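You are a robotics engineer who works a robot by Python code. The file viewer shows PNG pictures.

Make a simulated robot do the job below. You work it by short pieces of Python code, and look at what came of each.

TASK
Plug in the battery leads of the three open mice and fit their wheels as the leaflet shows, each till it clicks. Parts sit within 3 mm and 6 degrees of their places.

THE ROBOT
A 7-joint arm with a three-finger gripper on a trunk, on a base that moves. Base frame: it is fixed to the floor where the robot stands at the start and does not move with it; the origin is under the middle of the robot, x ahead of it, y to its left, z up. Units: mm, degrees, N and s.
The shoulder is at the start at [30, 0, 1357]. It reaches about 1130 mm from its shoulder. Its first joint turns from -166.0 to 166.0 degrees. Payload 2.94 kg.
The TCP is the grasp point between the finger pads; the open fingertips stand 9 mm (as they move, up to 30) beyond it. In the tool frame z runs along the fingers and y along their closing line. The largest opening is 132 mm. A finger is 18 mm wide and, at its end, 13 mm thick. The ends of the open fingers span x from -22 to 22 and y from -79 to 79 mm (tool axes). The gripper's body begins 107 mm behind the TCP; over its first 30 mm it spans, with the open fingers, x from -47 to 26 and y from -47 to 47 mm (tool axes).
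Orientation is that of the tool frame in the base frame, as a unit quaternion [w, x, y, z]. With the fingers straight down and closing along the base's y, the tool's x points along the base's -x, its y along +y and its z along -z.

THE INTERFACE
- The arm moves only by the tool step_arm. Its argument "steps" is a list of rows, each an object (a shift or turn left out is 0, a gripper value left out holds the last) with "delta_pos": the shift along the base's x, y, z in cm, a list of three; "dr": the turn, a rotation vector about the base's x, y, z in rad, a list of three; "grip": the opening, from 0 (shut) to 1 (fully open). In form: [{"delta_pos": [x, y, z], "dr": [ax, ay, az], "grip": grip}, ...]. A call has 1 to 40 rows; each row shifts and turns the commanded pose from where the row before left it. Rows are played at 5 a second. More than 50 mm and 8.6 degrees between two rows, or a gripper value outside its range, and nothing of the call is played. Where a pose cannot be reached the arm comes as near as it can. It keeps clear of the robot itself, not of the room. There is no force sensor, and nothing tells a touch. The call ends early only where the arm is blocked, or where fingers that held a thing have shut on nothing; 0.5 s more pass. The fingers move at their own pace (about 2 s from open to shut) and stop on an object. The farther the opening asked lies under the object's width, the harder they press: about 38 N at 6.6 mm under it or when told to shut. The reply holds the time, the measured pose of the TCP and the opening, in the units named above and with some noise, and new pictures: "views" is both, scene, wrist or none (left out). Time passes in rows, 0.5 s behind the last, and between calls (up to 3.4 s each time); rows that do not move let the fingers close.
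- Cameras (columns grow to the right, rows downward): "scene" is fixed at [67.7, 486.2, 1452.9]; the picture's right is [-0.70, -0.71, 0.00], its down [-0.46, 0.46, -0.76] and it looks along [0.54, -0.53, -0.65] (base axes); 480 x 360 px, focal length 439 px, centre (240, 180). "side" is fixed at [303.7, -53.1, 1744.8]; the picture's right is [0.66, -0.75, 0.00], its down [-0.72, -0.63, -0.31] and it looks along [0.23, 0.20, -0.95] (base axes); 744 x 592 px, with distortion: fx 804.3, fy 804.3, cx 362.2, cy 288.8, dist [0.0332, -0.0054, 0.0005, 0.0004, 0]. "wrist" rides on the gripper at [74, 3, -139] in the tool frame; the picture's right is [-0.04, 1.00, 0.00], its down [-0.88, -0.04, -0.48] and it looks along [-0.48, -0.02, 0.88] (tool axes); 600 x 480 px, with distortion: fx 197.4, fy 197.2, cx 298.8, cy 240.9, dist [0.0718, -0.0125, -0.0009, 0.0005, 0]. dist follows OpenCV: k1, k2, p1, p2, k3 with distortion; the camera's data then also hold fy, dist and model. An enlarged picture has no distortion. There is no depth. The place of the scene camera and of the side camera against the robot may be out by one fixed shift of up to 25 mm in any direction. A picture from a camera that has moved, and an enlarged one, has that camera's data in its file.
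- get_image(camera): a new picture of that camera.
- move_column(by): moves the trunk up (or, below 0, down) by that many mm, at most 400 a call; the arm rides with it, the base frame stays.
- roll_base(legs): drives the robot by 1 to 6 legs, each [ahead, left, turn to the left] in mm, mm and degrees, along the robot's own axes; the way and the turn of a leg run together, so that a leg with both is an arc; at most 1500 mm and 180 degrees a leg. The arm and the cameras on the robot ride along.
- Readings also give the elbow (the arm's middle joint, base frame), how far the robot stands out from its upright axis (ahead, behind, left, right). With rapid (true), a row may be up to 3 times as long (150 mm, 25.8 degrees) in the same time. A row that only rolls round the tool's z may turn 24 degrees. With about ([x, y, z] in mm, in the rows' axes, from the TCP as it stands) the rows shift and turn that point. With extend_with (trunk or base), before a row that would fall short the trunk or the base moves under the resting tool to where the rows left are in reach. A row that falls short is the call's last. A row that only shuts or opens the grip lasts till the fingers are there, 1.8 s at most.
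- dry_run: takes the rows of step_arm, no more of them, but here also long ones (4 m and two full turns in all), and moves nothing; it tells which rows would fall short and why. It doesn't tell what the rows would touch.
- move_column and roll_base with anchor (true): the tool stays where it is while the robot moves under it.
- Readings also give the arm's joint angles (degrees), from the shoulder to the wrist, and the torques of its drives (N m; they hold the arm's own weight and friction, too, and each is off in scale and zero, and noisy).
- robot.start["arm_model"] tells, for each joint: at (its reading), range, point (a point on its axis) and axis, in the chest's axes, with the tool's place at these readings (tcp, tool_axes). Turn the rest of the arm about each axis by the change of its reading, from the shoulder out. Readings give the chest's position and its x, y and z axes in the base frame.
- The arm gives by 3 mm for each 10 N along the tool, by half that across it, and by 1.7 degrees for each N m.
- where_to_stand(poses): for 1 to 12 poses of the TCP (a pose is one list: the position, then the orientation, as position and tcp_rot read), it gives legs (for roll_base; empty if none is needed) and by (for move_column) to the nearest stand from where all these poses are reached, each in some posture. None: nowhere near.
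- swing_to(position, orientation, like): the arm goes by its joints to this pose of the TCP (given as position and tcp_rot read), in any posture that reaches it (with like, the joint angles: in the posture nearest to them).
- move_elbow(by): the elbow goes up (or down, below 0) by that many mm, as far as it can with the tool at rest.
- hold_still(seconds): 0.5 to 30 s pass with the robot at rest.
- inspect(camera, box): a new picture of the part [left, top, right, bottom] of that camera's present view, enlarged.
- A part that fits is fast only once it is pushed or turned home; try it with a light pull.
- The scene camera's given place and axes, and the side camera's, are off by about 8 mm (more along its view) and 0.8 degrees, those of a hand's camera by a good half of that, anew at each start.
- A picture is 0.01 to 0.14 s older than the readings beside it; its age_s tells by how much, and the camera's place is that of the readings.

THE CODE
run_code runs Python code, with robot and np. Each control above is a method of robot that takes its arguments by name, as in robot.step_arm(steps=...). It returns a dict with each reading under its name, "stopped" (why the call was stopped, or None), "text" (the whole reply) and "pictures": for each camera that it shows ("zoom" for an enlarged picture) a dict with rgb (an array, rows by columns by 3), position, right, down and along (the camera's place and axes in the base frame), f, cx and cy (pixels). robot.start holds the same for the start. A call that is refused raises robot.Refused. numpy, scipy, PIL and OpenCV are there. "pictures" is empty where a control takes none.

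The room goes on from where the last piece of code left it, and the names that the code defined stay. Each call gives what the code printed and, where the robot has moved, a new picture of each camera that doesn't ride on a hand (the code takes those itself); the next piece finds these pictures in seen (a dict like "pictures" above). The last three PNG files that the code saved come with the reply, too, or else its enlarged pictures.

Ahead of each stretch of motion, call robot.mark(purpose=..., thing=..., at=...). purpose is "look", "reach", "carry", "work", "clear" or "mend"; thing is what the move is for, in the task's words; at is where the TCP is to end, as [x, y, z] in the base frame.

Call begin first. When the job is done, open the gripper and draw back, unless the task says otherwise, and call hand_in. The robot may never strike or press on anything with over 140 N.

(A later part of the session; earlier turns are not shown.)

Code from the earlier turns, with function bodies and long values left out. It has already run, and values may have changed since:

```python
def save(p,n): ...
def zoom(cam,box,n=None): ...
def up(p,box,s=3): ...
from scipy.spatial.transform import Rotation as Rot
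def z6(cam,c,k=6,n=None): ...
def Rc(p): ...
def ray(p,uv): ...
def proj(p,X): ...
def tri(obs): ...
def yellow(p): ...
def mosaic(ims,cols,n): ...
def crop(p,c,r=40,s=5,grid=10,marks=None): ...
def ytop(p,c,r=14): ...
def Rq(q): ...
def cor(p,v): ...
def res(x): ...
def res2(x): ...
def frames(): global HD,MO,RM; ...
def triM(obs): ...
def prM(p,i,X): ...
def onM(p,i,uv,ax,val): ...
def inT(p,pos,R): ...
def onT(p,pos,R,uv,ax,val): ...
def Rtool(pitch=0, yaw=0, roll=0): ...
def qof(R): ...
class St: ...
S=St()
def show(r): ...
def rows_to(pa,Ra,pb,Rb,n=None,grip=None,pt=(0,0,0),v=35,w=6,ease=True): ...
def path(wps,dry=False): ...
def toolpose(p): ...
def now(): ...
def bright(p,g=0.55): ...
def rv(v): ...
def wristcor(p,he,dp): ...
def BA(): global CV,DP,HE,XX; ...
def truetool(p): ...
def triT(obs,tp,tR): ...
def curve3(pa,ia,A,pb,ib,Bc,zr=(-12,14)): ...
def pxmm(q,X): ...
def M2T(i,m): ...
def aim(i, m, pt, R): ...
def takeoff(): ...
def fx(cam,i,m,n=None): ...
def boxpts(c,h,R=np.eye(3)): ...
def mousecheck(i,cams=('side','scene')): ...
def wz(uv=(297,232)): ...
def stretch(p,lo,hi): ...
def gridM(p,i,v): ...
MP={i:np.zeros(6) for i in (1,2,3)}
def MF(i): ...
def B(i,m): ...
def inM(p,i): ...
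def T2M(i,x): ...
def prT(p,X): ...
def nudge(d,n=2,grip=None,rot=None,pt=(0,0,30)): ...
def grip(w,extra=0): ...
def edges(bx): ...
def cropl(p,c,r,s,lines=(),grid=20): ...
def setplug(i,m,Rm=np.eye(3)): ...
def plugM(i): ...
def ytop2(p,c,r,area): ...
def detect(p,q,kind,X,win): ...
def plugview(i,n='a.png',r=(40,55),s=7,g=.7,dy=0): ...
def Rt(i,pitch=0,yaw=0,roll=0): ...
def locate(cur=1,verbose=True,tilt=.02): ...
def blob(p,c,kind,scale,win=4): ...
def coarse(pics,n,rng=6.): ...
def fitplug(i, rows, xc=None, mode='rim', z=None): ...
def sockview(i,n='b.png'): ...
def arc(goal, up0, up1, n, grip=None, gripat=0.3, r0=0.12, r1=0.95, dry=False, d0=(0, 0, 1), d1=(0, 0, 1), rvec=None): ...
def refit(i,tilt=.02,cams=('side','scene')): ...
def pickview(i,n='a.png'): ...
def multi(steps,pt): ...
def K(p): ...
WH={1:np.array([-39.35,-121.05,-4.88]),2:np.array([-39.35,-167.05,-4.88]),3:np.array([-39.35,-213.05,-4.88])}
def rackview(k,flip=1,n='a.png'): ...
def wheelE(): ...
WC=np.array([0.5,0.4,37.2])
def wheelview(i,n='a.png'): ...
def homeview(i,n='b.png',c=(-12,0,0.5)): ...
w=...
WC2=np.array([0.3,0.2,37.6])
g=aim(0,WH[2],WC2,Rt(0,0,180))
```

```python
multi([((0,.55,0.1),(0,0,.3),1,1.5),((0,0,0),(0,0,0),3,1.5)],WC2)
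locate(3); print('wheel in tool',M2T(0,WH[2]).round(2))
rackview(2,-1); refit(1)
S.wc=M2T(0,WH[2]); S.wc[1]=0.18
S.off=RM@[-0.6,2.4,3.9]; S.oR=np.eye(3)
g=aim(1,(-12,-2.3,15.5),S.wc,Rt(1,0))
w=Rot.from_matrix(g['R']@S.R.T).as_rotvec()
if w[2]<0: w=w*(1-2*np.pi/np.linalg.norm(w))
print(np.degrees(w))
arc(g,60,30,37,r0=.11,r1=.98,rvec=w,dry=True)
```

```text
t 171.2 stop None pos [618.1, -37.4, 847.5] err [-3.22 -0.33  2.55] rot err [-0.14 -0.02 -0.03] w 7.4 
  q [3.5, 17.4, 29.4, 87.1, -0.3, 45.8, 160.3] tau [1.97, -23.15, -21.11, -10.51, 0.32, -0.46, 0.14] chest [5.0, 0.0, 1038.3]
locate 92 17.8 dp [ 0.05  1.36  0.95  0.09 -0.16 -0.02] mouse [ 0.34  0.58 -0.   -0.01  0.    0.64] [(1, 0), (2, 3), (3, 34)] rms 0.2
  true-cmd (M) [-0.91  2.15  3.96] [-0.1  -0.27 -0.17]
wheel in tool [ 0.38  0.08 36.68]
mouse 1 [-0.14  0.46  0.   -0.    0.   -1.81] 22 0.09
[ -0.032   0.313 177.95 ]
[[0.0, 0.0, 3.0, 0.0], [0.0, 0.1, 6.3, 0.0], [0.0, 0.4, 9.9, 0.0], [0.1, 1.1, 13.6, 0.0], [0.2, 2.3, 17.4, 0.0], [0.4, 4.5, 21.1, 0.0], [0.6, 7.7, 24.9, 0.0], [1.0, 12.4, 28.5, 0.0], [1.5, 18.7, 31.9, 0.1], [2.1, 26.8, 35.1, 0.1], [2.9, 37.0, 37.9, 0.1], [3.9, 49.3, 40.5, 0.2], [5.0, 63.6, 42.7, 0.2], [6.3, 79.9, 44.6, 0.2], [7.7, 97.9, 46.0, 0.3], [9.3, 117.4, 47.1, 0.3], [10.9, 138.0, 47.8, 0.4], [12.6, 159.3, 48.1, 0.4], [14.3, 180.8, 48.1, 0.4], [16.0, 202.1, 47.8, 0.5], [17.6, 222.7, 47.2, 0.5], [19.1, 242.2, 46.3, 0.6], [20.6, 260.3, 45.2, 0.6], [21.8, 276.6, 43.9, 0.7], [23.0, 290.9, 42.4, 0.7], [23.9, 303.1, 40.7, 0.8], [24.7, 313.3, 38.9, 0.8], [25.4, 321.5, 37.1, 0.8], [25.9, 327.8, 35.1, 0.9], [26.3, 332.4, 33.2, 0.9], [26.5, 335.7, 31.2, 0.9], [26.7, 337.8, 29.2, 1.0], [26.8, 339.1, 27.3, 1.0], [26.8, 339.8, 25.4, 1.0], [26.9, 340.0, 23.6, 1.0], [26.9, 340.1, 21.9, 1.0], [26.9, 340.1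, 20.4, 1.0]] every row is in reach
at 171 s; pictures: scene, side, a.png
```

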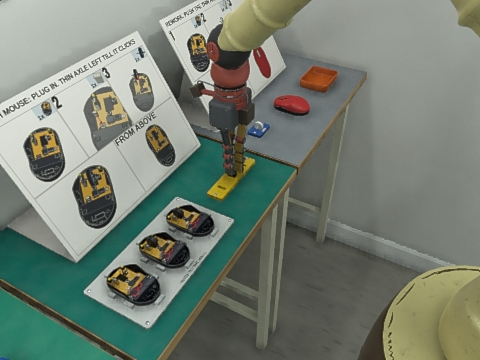

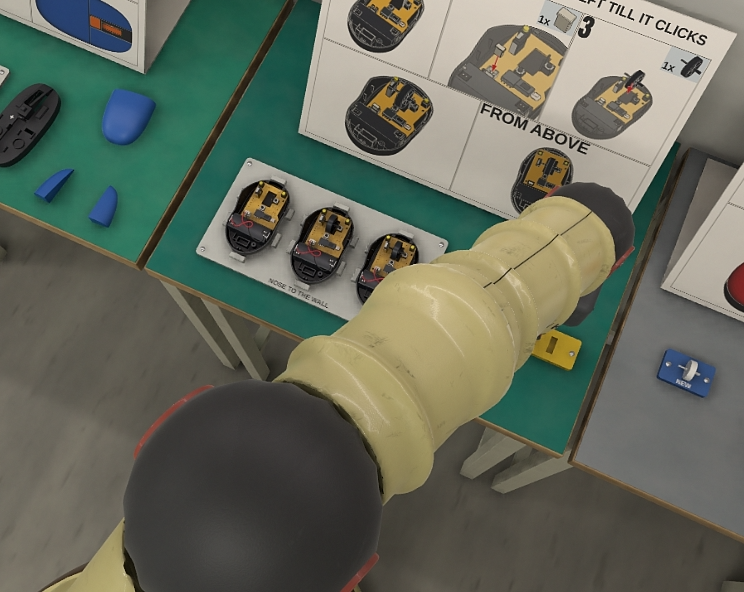

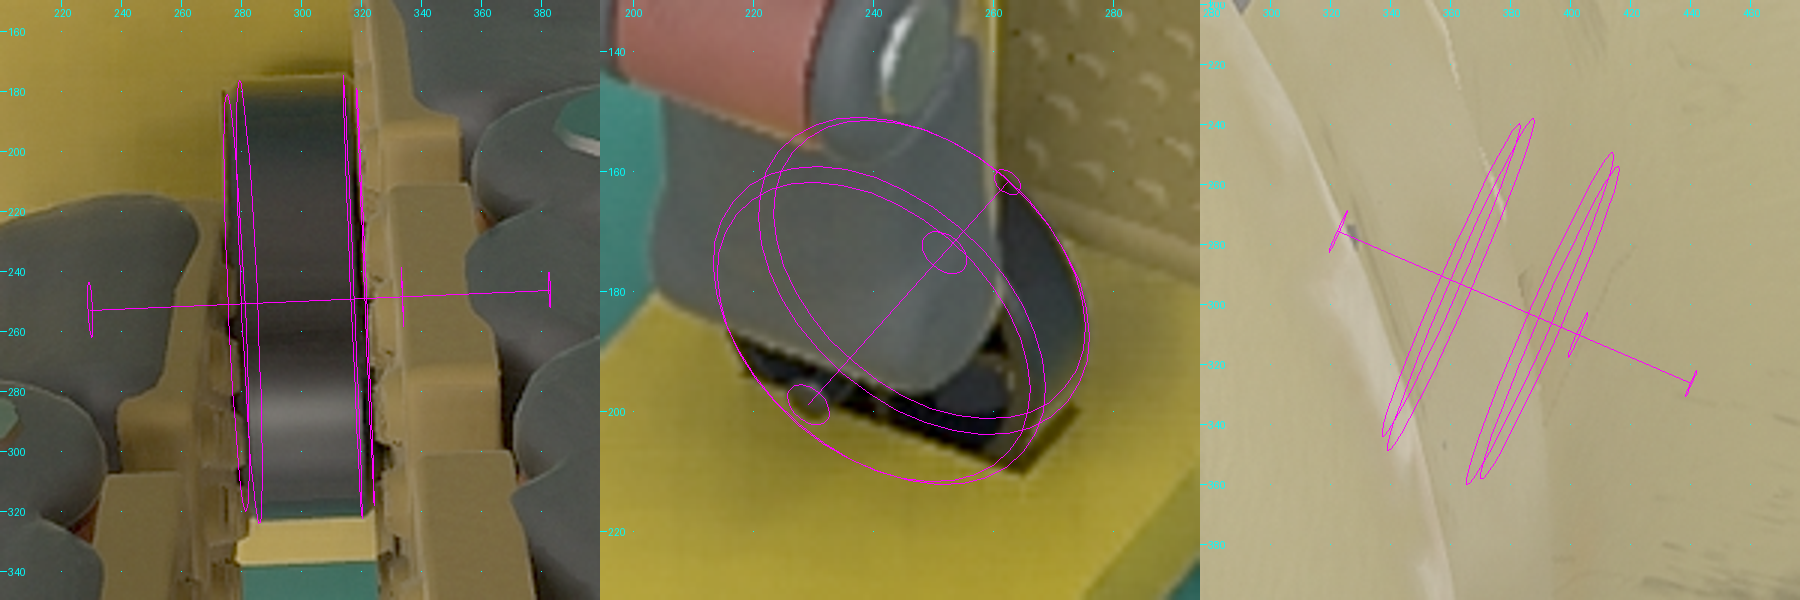

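```python
locate(3); print('wheel in tool',M2T(0,WH[2]).round(2))
p=wz((297,222))
mosaic([crop(bright(q,.6),(298,250),(80,90),4,20) for q in (p,)],1,'a.png')
```

```text
locate 93 17.8 dp [ 0.05  1.33  0.97  0.1  -0.17 -0.02] mouse [ 0.34  0.58 -0.   -0.01  0.    0.63] [(1, 0), (2, 4), (3, 33)] rms 0.19
  true-cmd (M) [-0.91  2.13  3.98] [-0.11 -0.29 -0.17]
wheel in tool [ 0.37  0.05 36.7 ]
at 171 s; pictures: a.png
```

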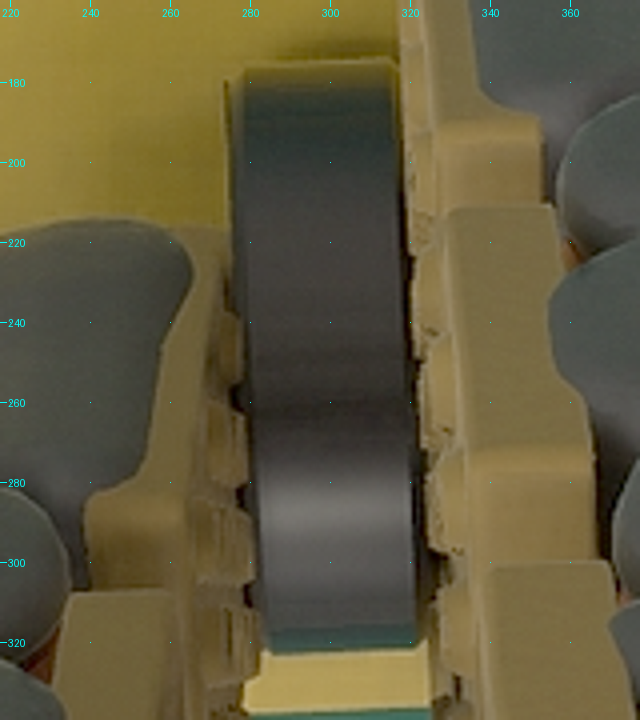

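```python
r=robot.hold_still(seconds=0.5); show(r)
locate(3); print('wheel in tool',M2T(0,WH[2]).round(2))
rackview(2,-1)
```

```text
t 171.7 stop None pos [618.1, -37.4, 847.5] err [-3.22 -0.33  2.55] rot err [-0.14 -0.02 -0.03] w 6.8 
  q [3.5, 17.4, 29.4, 87.1, -0.3, 45.8, 160.3] tau [1.13, -22.47, -20.58, -10.23, 0.33, -0.41, 0.16] chest [4.9, 0.0, 1038.3]
locate 94 17.8 dp [-0.01  1.35  0.87  0.11 -0.15 -0.02] mouse [ 0.34  0.58 -0.   -0.01  0.    0.63] [(1, 0), (2, 3), (3, 33)] rms 0.18
  true-cmd (M) [-0.95  2.17  3.86] [-0.09 -0.28 -0.18]
wheel in tool [ 0.41  0.1  36.59]
at 172 s; pictures: scene, side, a.png
```

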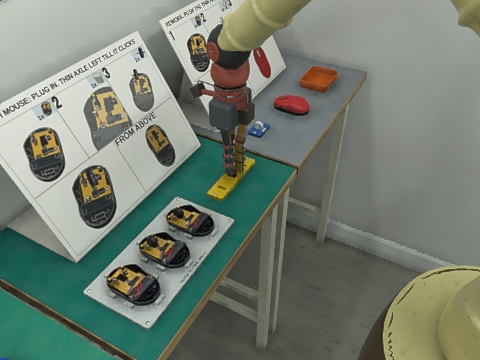

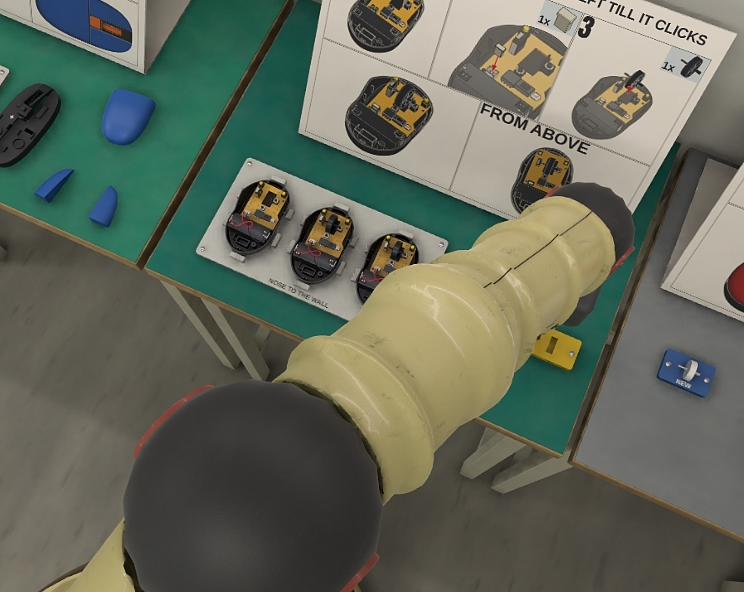

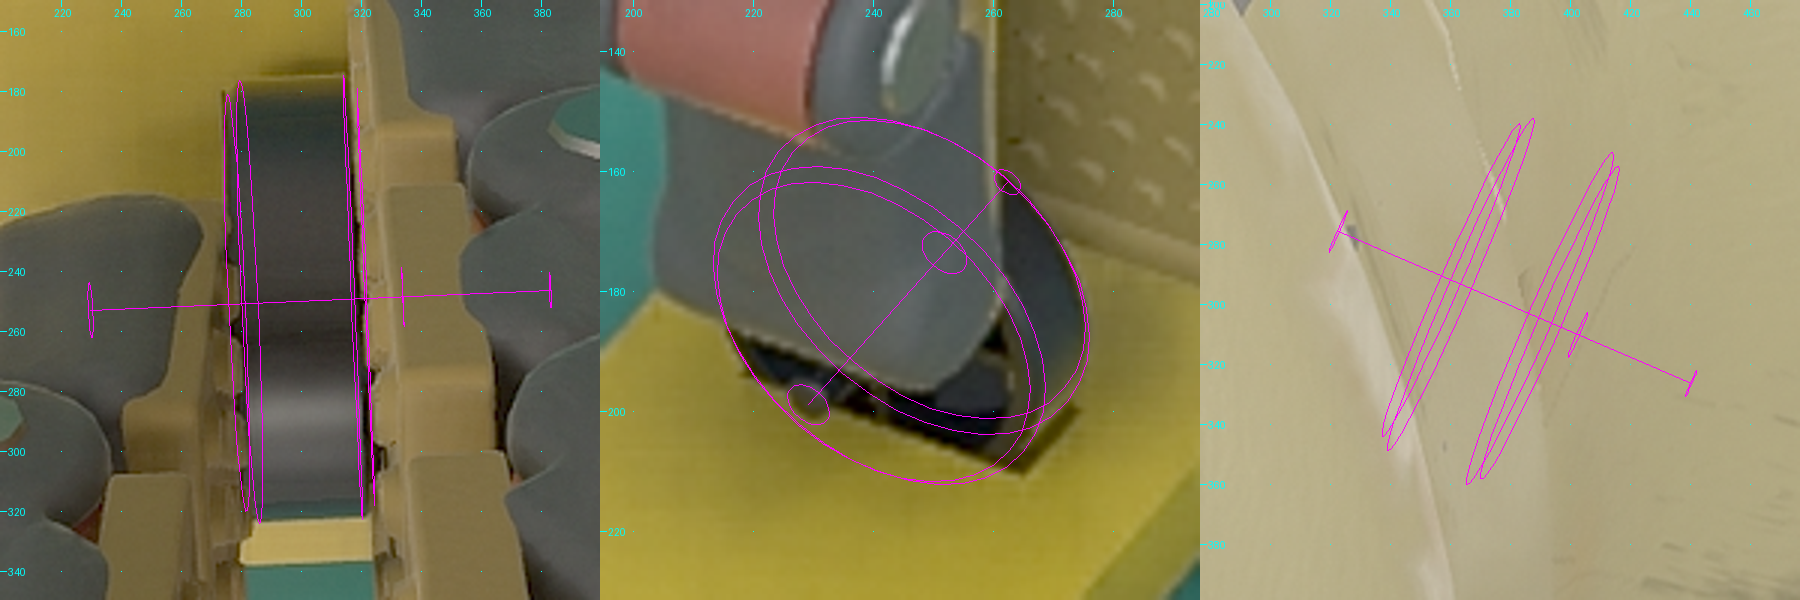

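```python
S.wc=np.array([0.45,0.18,36.7])
g=aim(1,(-12,-2.0,16.5),S.wc,Rt(1,0))
w=Rot.from_matrix(g['R']@S.R.T).as_rotvec()
if w[2]<0: w=w*(1-2*np.pi/np.linalg.norm(w))
robot.mark(purpose='carry',thing='wheel for the left mouse',at=aim(1,(-12,-3.4,.5),S.wc,Rt(1,0))['p'].tolist())
arc(g,58,27,37,r0=.11,r1=.98,rvec=w)
locate(1); wheelview(1)
```

```text
t 179.6 stop None pos [551.9, 297.8, 868.6] err [-1.03  0.72  2.19] rot err [-0.34 -0.04 -0.17] w 6.8 
  q [-29.8, 17.4, 28.1, 85.6, -0.3, 48.7, 15.8] tau [1.27, -23.34, -21.22, -10.66, 0.4, -0.38, 0.17] chest [5.3, 3.8, 1038.5]
locate 95 64.3 dp [ 0.46 -0.78  0.42  0.01  0.03 -0.02] mouse [-0.14  0.48  0.01 -0.   -0.   -1.84] [(1, 36), (2, 17), (3, 17)] rms 0.1
  true-cmd (M) [-0.72  1.37  3.47] [-0.2   0.03 -0.3 ]
centre [-12.09  -3.06  16.07] thin tip [-12.03  10.44  16.02] thick end [-12.15 -14.56  16.11] tip px scene [[221.8 167. ]]
at 180 s; pictures: scene, side, a.png
```

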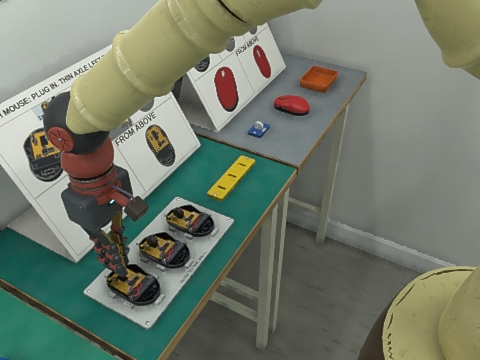

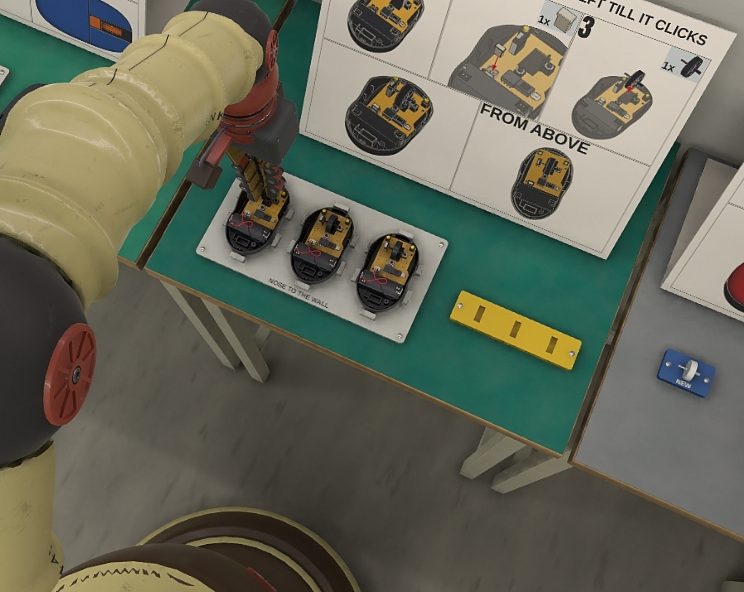

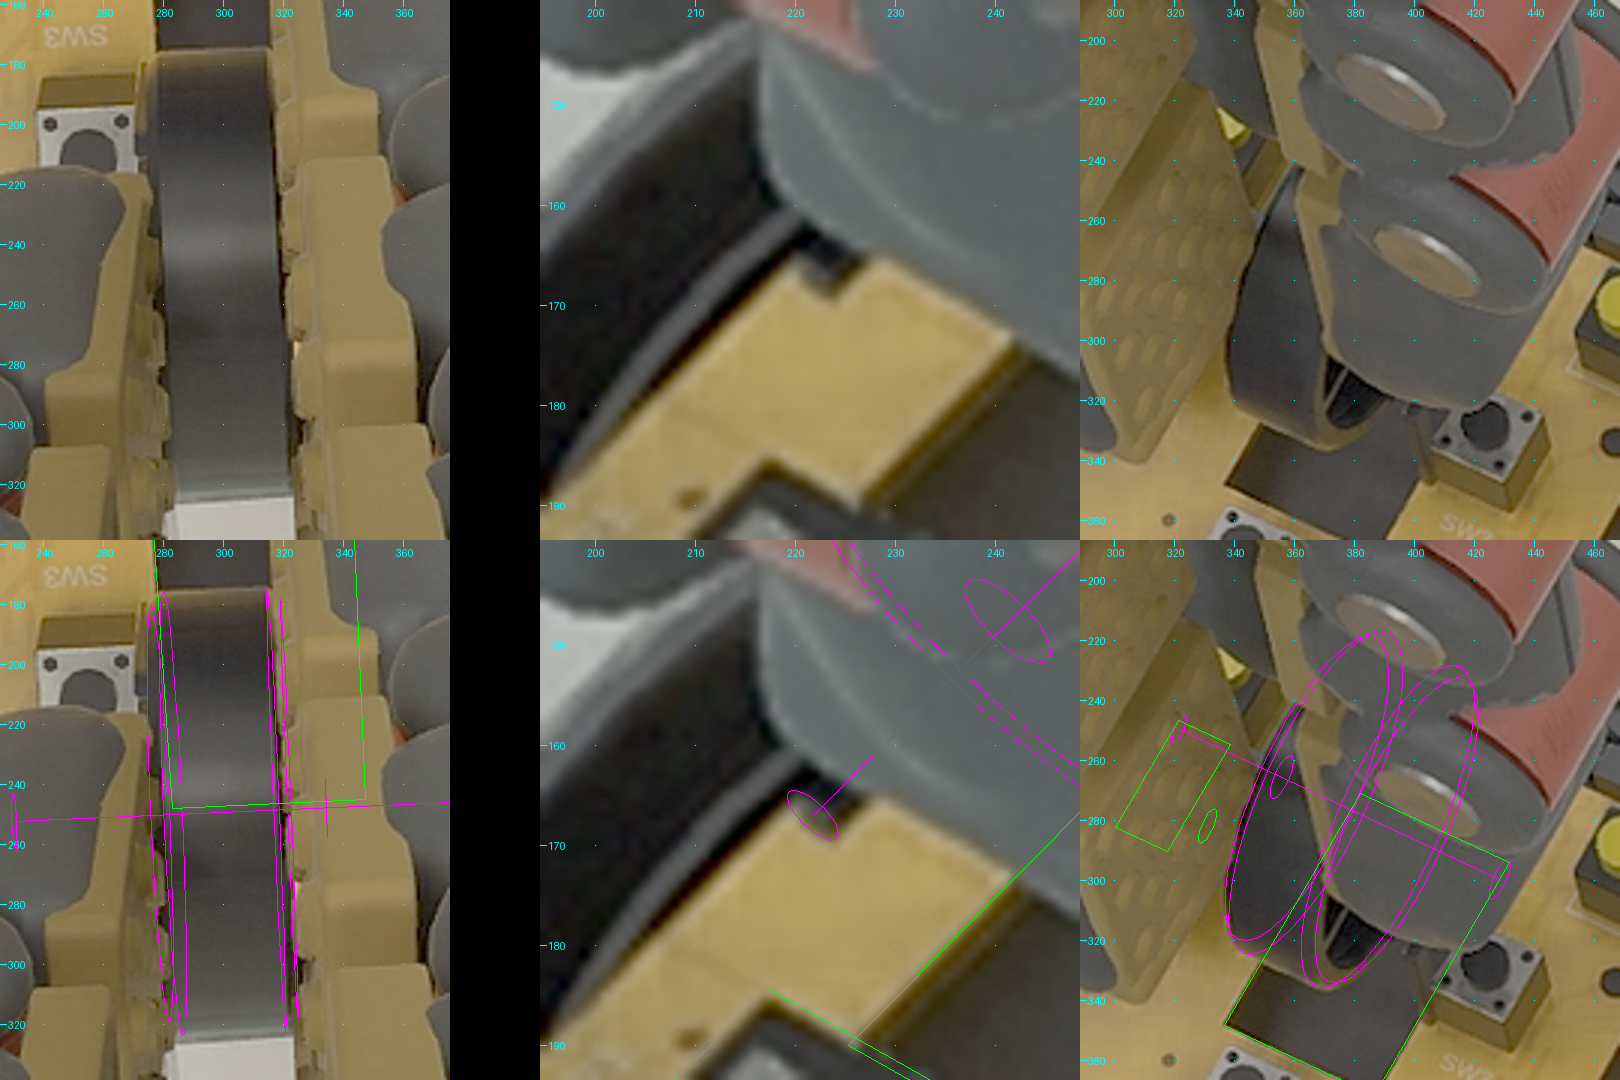

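```python
takeoff()
path([aim(1,(-12,-2.85,13),S.wc,Rt(1,0))|dict(n=2,ease=False),aim(1,(-12,-3.55,7.3),S.wc,Rt(1,0))|dict(n=3,ease=False)])
locate(1); wheelview(1)
```

```text
t 180.8 stop None pos [550.7, 298.3, 860.3] err [-2.46  1.83  2.65] rot err [-0.19 -0.13 -0.21] w 6.8 
  q [-29.7, 17.8, 28.5, 85.6, 0.0, 47.8, 15.2] tau [1.17, -23.41, -21.06, -10.68, 0.43, -0.45, 0.14] chest [5.4, 3.8, 1038.5]
locate 96 60.2 dp [-0.19  0.67  0.08 -0.02  0.11  0.02] mouse [-0.13  0.43  0.01 -0.   -0.   -1.88] [(1, 33), (2, 16), (3, 16)] rms 0.09
  true-cmd (M) [-0.7   1.85  3.51] [-0.18  0.13 -0.27]
centre [-12.02  -3.02   7.33] thin tip [-12.04  10.48   7.34] thick end [-12.   -14.52   7.33] tip px scene [[227.5 185.6]]
at 181 s; pictures: scene, side, a.png
```

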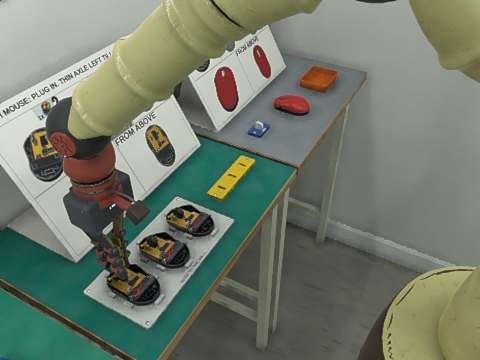

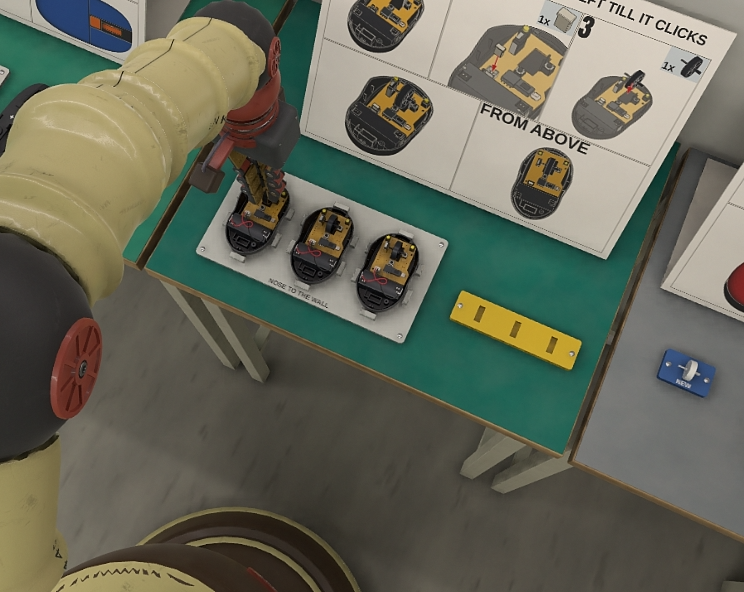

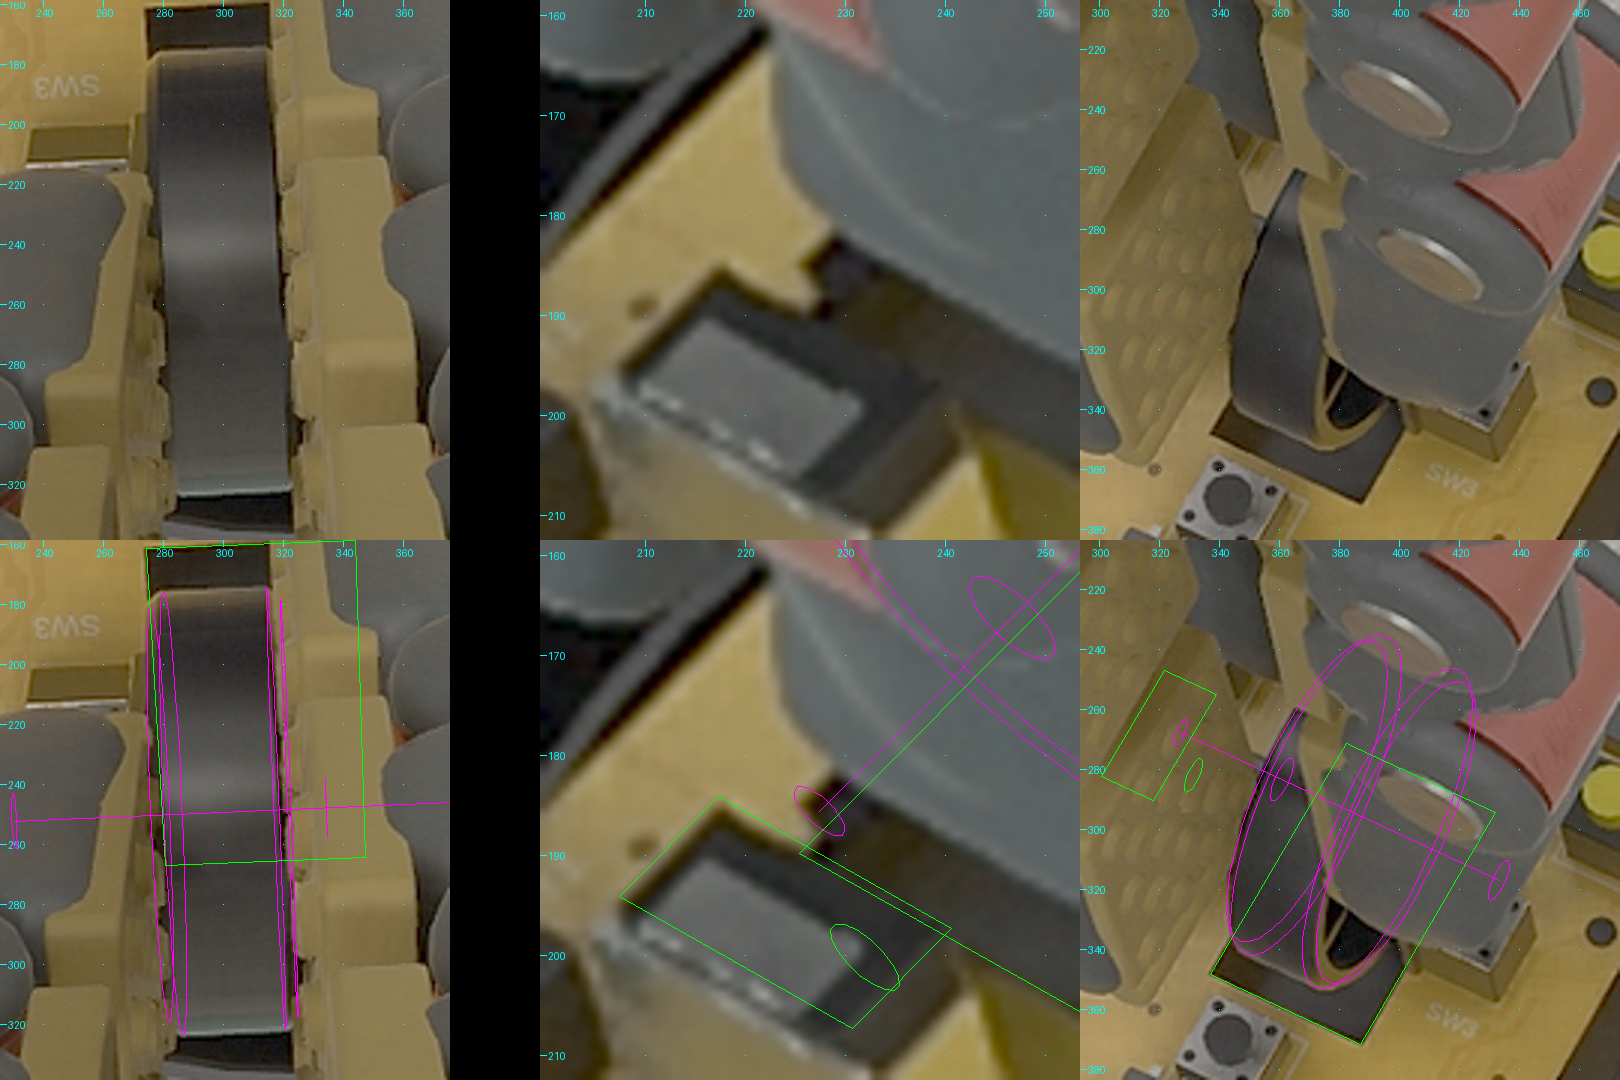

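```python
takeoff(); path([aim(1,(-12,-3.75,6.5),S.wc,Rt(1,0,-.3))|dict(n=2,ease=False),aim(1,(-12,-3.75,4.6),S.wc,Rt(1,0,-.3))|dict(n=2,ease=False)])
locate(1); wheelview(1)
```

```text
t 181.8 stop None pos [550.1, 298.6, 856.8] err [-3.18  2.86  1.89] rot err [-0.19 -0.03  0.17] w 6.8 
  q [-29.6, 17.9, 28.6, 85.7, 0.0, 47.5, 15.1] tau [1.78, -23.86, -20.61, -10.45, 0.42, -0.48, 0.07] chest [5.2, 3.8, 1038.5]
locate 97 57.9 dp [ 1.64  0.49  2.3  -0.12  0.04  0.1 ] mouse [-0.15  0.23  0.01 -0.   -0.   -2.13] [(1, 32), (2, 17), (3, 16)] rms 0.1
  true-cmd (M) [-0.84  1.85  3.67] [-0.18  0.26  0.1 ]
centre [-12.14  -3.45   4.76] thin tip [-12.22  10.05   4.76] thick end [-12.08 -14.95   4.77] tip px scene [[231.3 189.5]]
at 182 s; pictures: scene, side, a.png
```

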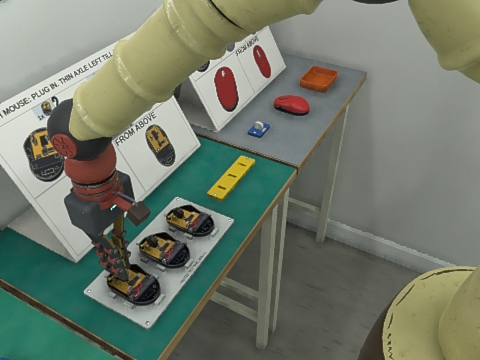

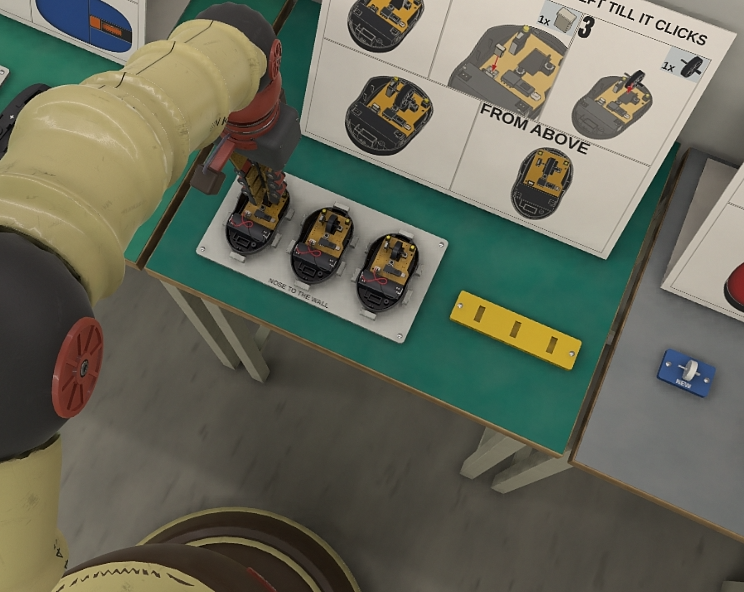

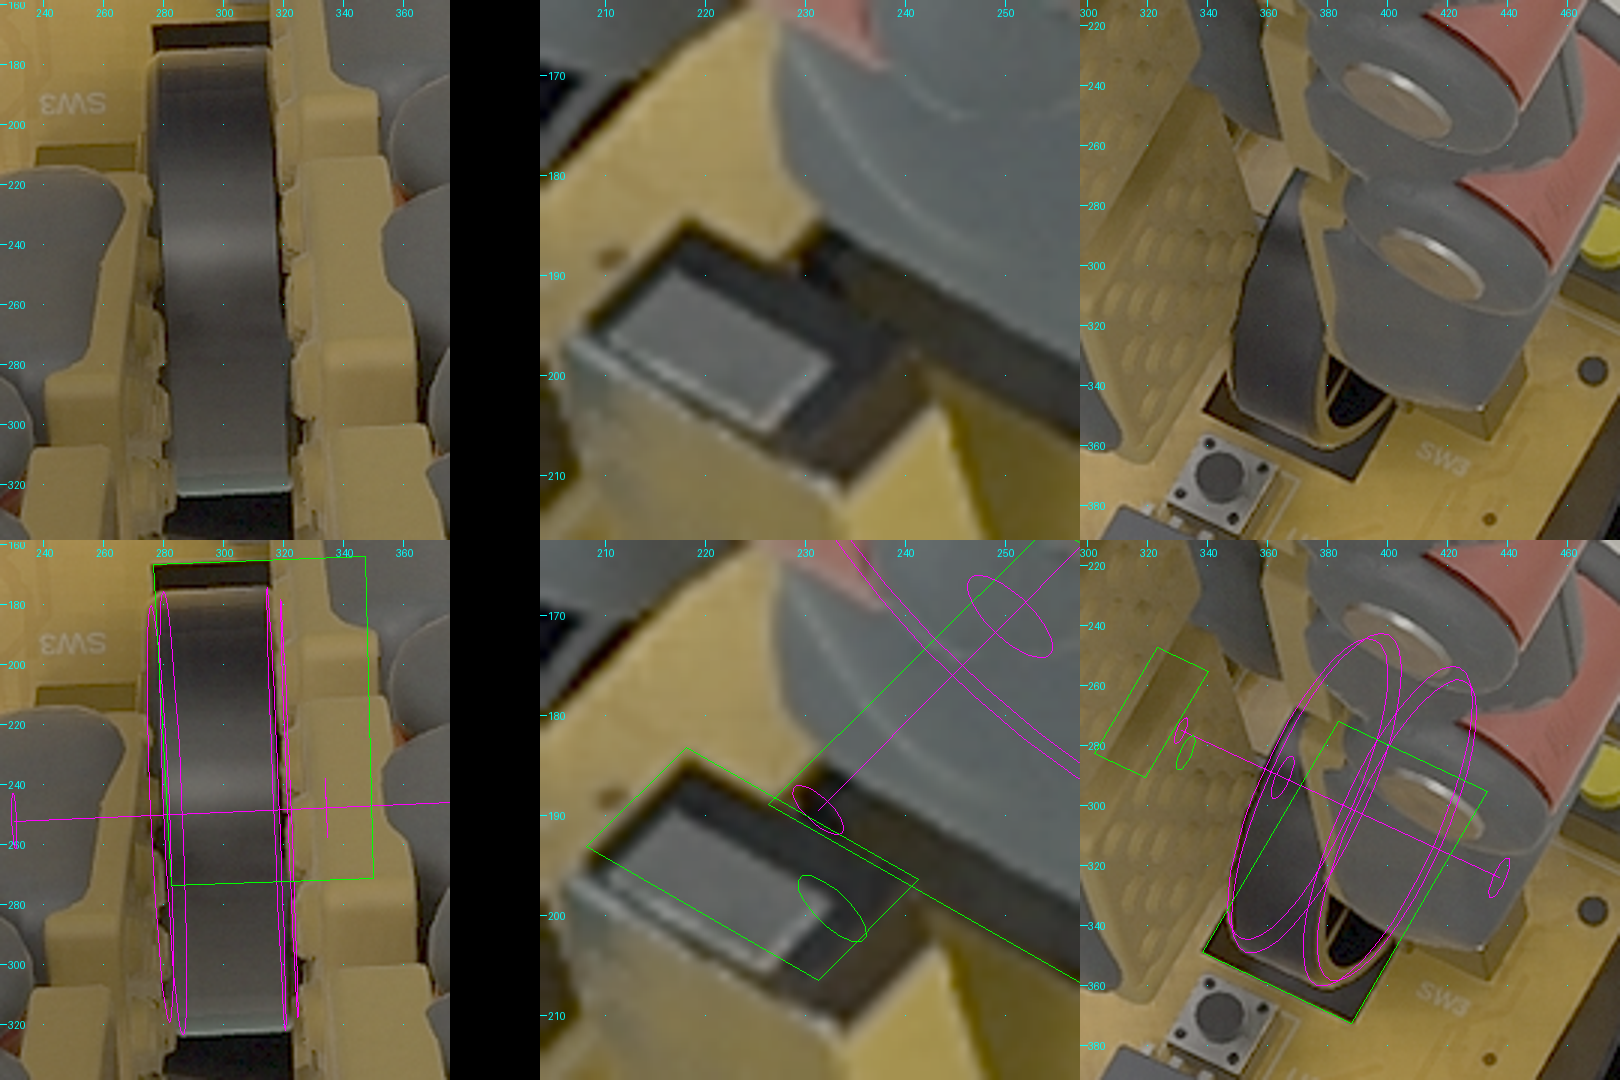

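```python
takeoff(); path([aim(1,(-12,-3.25,0.3),S.wc,Rt(1,0,.1))|dict(n=4)])
locate(1); wheelview(1)
```

```text
t 183.1 stop None pos [551.2, 296.8, 852.7] err [-2.07  0.89  2.25] rot err [ 0.14 -0.1  -0.09] w 6.8 
  q [-29.5, 17.9, 29.0, 85.9, 0.2, 46.5, 15.4] tau [1.35, -22.29, -21.19, -10.5, 0.34, -0.35, 0.18] chest [5.2, 3.7, 1038.5]
locate 98 58.2 dp [ 0.86  0.25  0.45 -0.04  0.04 -0.16] mouse [ 0.19  0.14  0.   -0.   -0.   -2.21] [(1, 32), (2, 17), (3, 18)] rms 0.11
  true-cmd (M) [-0.73  1.4   3.58] [ 0.05  0.03 -0.2 ]
centre [-12.21  -3.57   0.22] thin tip [-12.18   9.93   0.27] thick end [-12.23 -15.07   0.17] tip px scene [[233.7 197.9]]
at 183 s; pictures: scene, side, a.png
```

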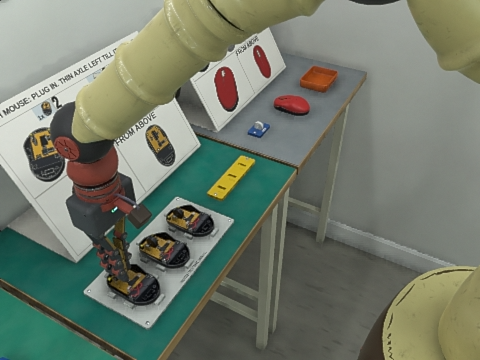

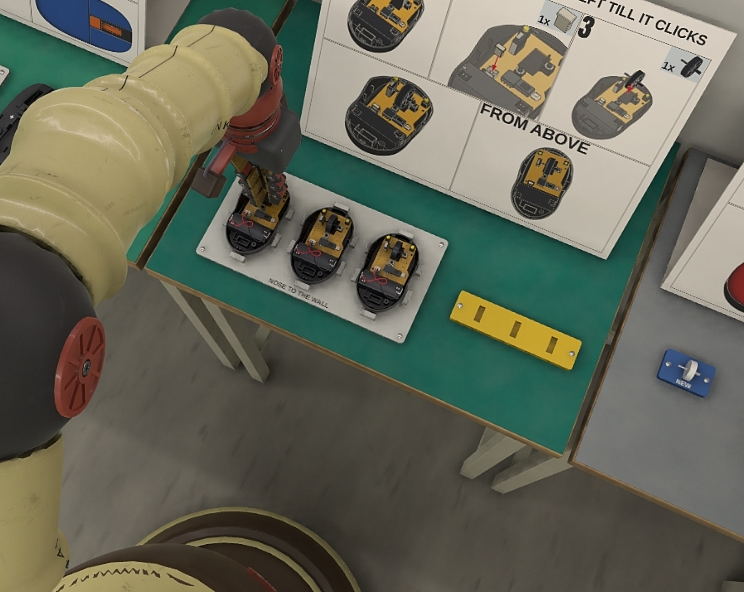

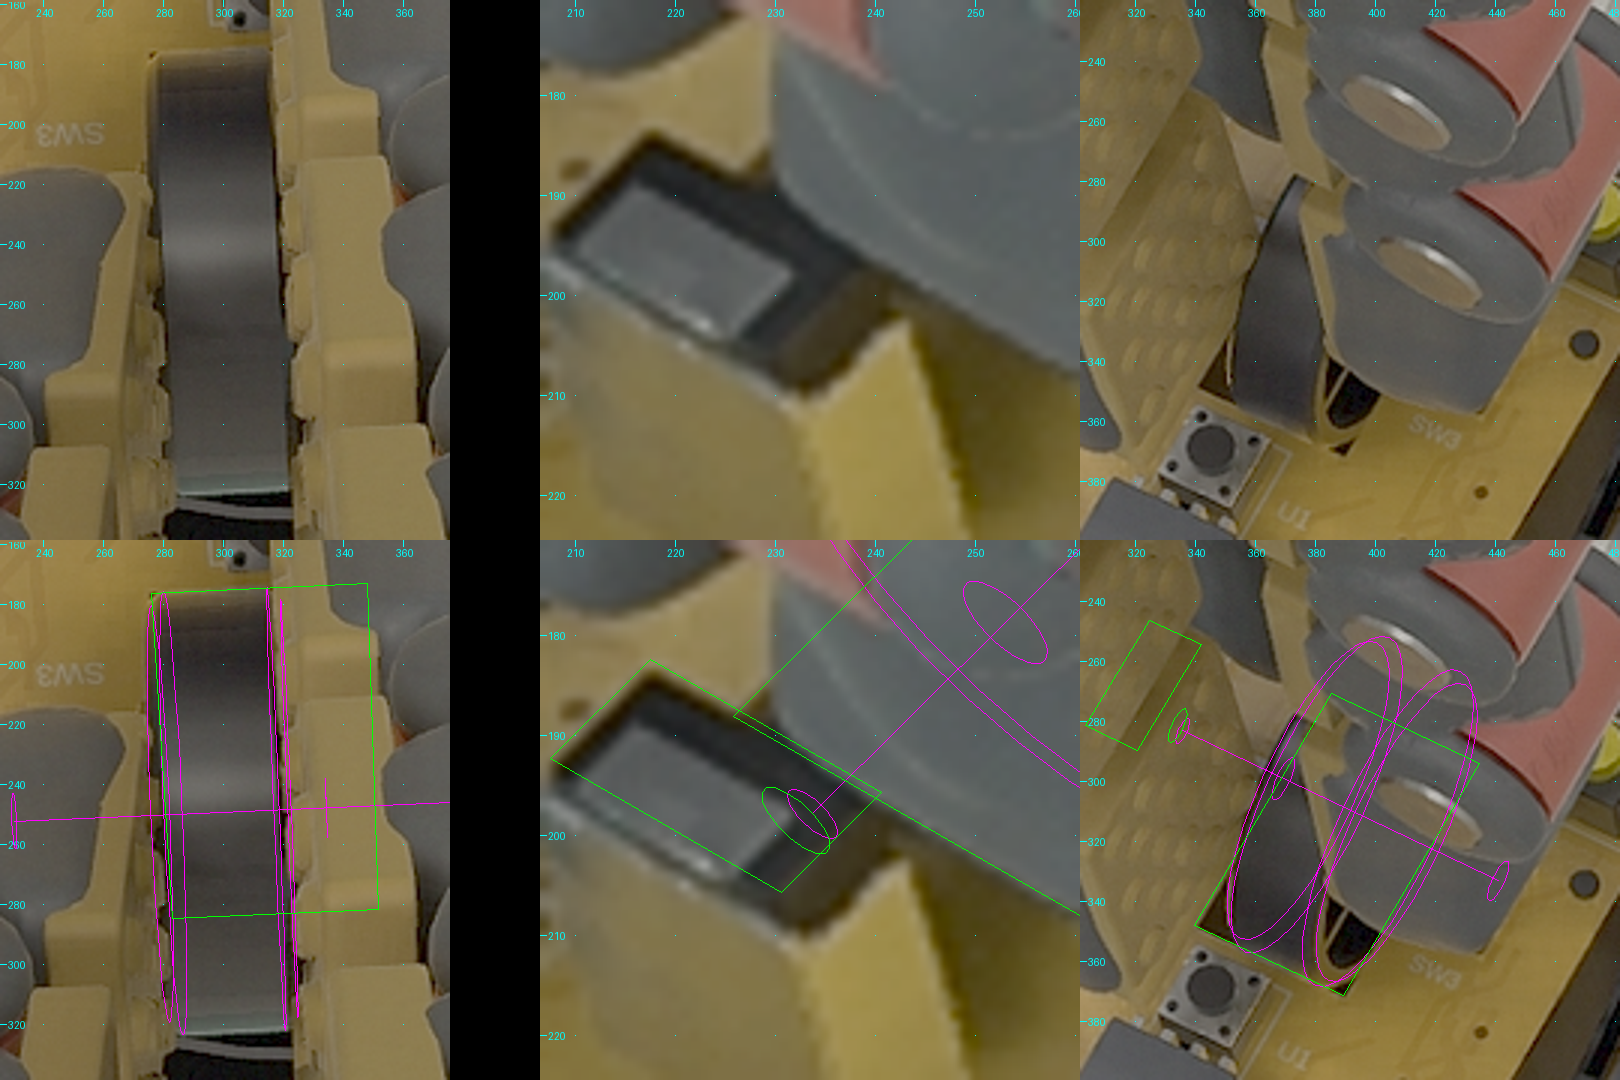

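```python
keep=MP[1].copy(); MP[1]=np.array([0.1,0,0,0,0,3.0]); S.off=RM@[-.6,0.9,3.55]; S.oR=np.eye(3)
g=aim(1,(-12,0.1,.3),S.wc,Rt(1,0)); MP[1]=keep
d=RM.T@(g['p']+g['R']@S.wc-S.pos-S.R@S.wc); w=RM.T@np.degrees(Rot.from_matrix(g['R']@S.R.T).as_rotvec()); print(d,w)
robot.mark(purpose='work',thing='wheel of the left mouse: press home to the left',at=(g['p']+RM@[0,2.5,0]).tolist())
multi([((0.2,2.5,0.1),(0,0,.4),3,None),(d-[0.2,2.5,0.1],(0,0,w[2]-.4),5,None)],S.wc)
MP[1]=np.array([0.1,0.1,0,0,0,2.8]); refit(1,tilt=1); locate(1,tilt=1.5); wheelview(1)
```

```text
[0.099 6.753 0.109] [-0.189  0.252  5.126]
t 184.9 stop None pos [549.0, 302.0, 853.2] err [-2.5  -0.45  2.64] rot err [-0.16 -0.39 -0.34] w 6.8 
  q [-30.3, 18.0, 29.0, 85.7, -0.1, 46.5, 11.5] tau [-1.17, -22.4, -19.88, -10.07, 1.19, -0.4, 0.12] chest [5.3, 3.4, 1038.6]
mouse 1 [ 0.09  0.12  0.19 -0.4   0.05  2.65] 16 0.08
locate 99 54.2 dp [ 2.5   0.23  0.56 -0.    0.05 -0.09] mouse [ 0.09  0.13  0.2  -0.36 -0.    2.63] [(1, 28), (2, 16), (3, 17)] rms 0.09
  true-cmd (M) [-0.62  0.84  3.88] [-0.11 -0.11 -0.43]
centre [-12.01   0.05   0.44] thin tip [-12.    13.55   0.54] thick end [-12.02 -11.45   0.35] tip px scene [[227.6 207.8]]
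at 185 s; pictures: scene, side, a.png
```

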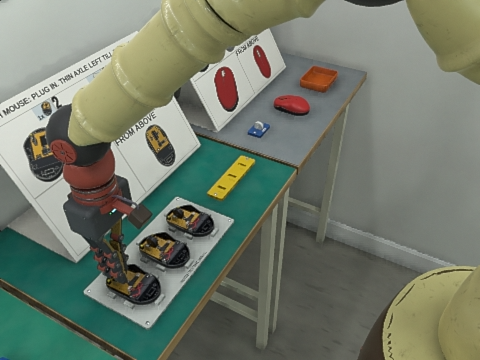

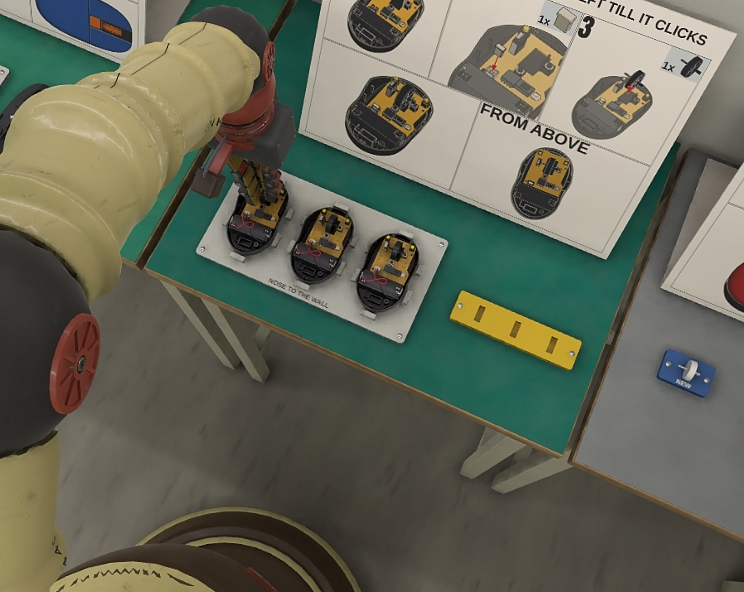

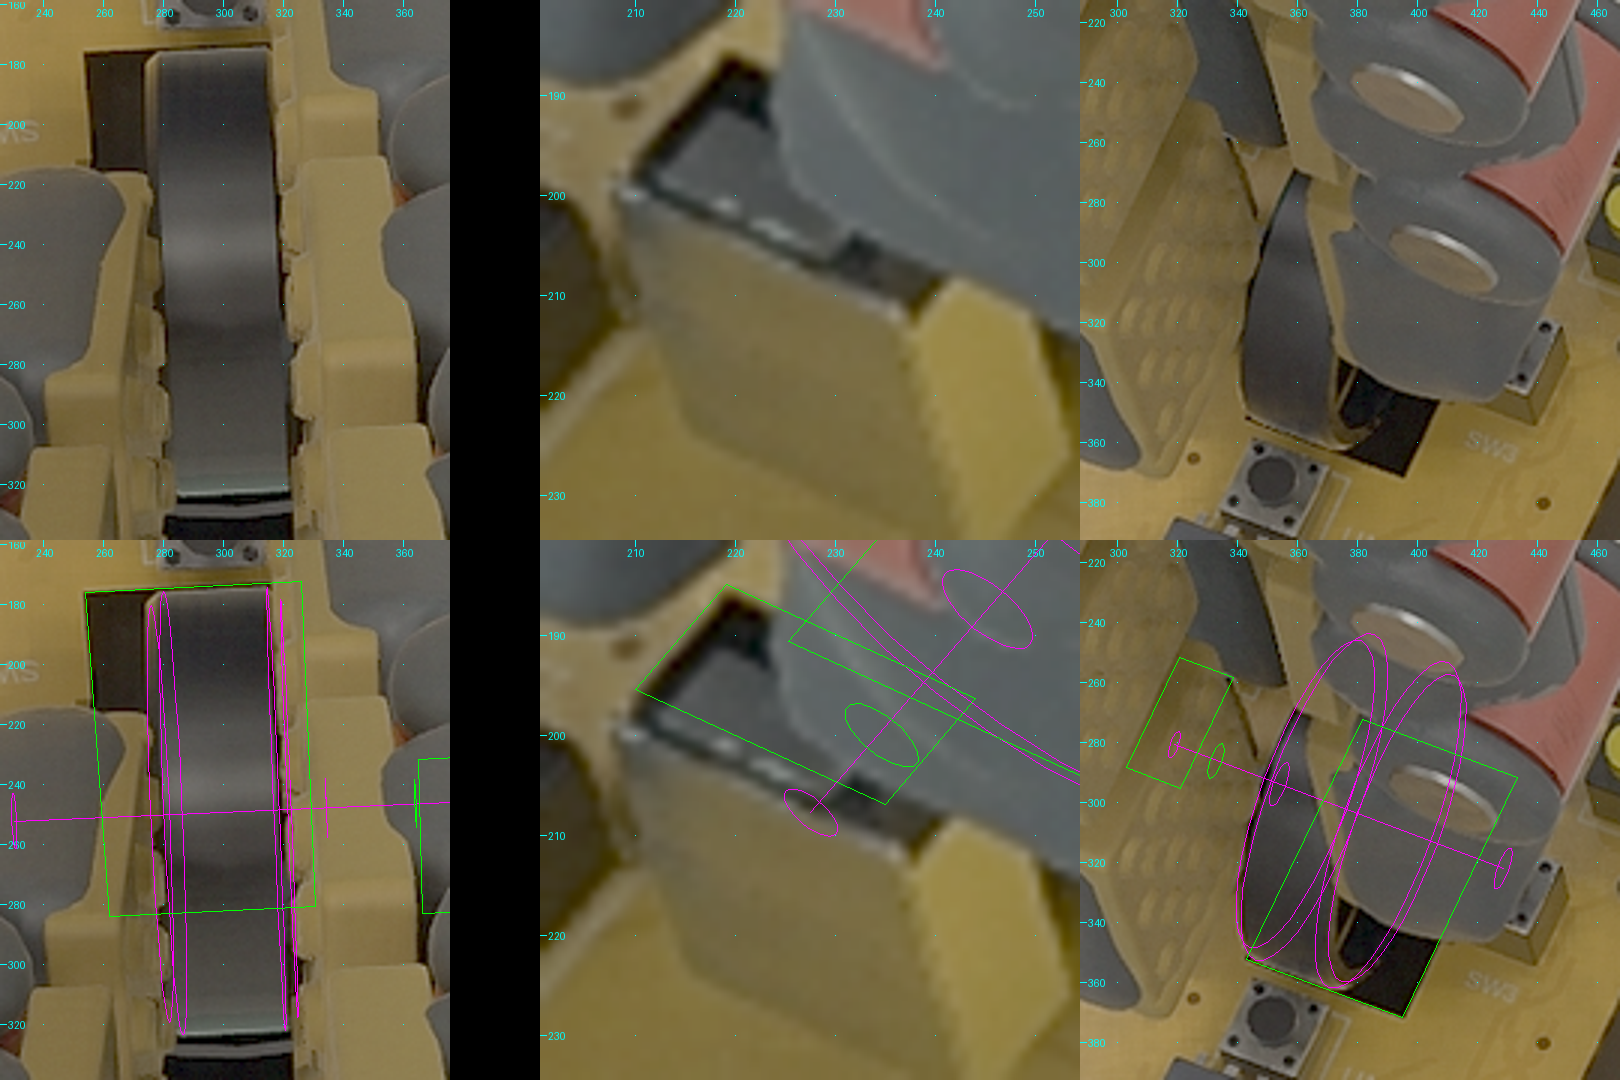

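```python
multi([((-0.1,2.2,-.2),(0,0,.3),3,None)],S.wc)
refit(1,tilt=1); locate(1,tilt=1.5); wheelview(1)
```

```text
t 185.7 stop None pos [549.4, 303.8, 853.2] err [-1.39 -0.74  2.84] rot err [-0.47  0.02 -0.07] w 6.8 
  q [-30.5, 18.4, 28.8, 85.3, -0.5, 47.1, 11.3] tau [-2.82, -22.69, -20.71, -10.09, 2.08, -0.94, 0.2] chest [4.8, 1.9, 1039.0]
mouse 1 [ 0.07 -0.05  0.49 -1.08  0.02  3.47] 18 0.08
locate 100 54.2 dp [ 1.59 -0.01  1.18  0.01  0.07 -0.1 ] mouse [ 0.08 -0.04  0.49 -1.06 -0.    3.45] [(1, 29), (2, 16), (3, 17)] rms 0.1
  true-cmd (M) [-0.5  -0.94  4.3 ] [-0.44  0.13 -0.15]
centre [-11.97   0.06   0.37] thin tip [-11.9   13.56   0.57] thick end [-12.03 -11.44   0.21] tip px scene [[227.  208.6]]
at 186 s; pictures: scene, side, a.png
```

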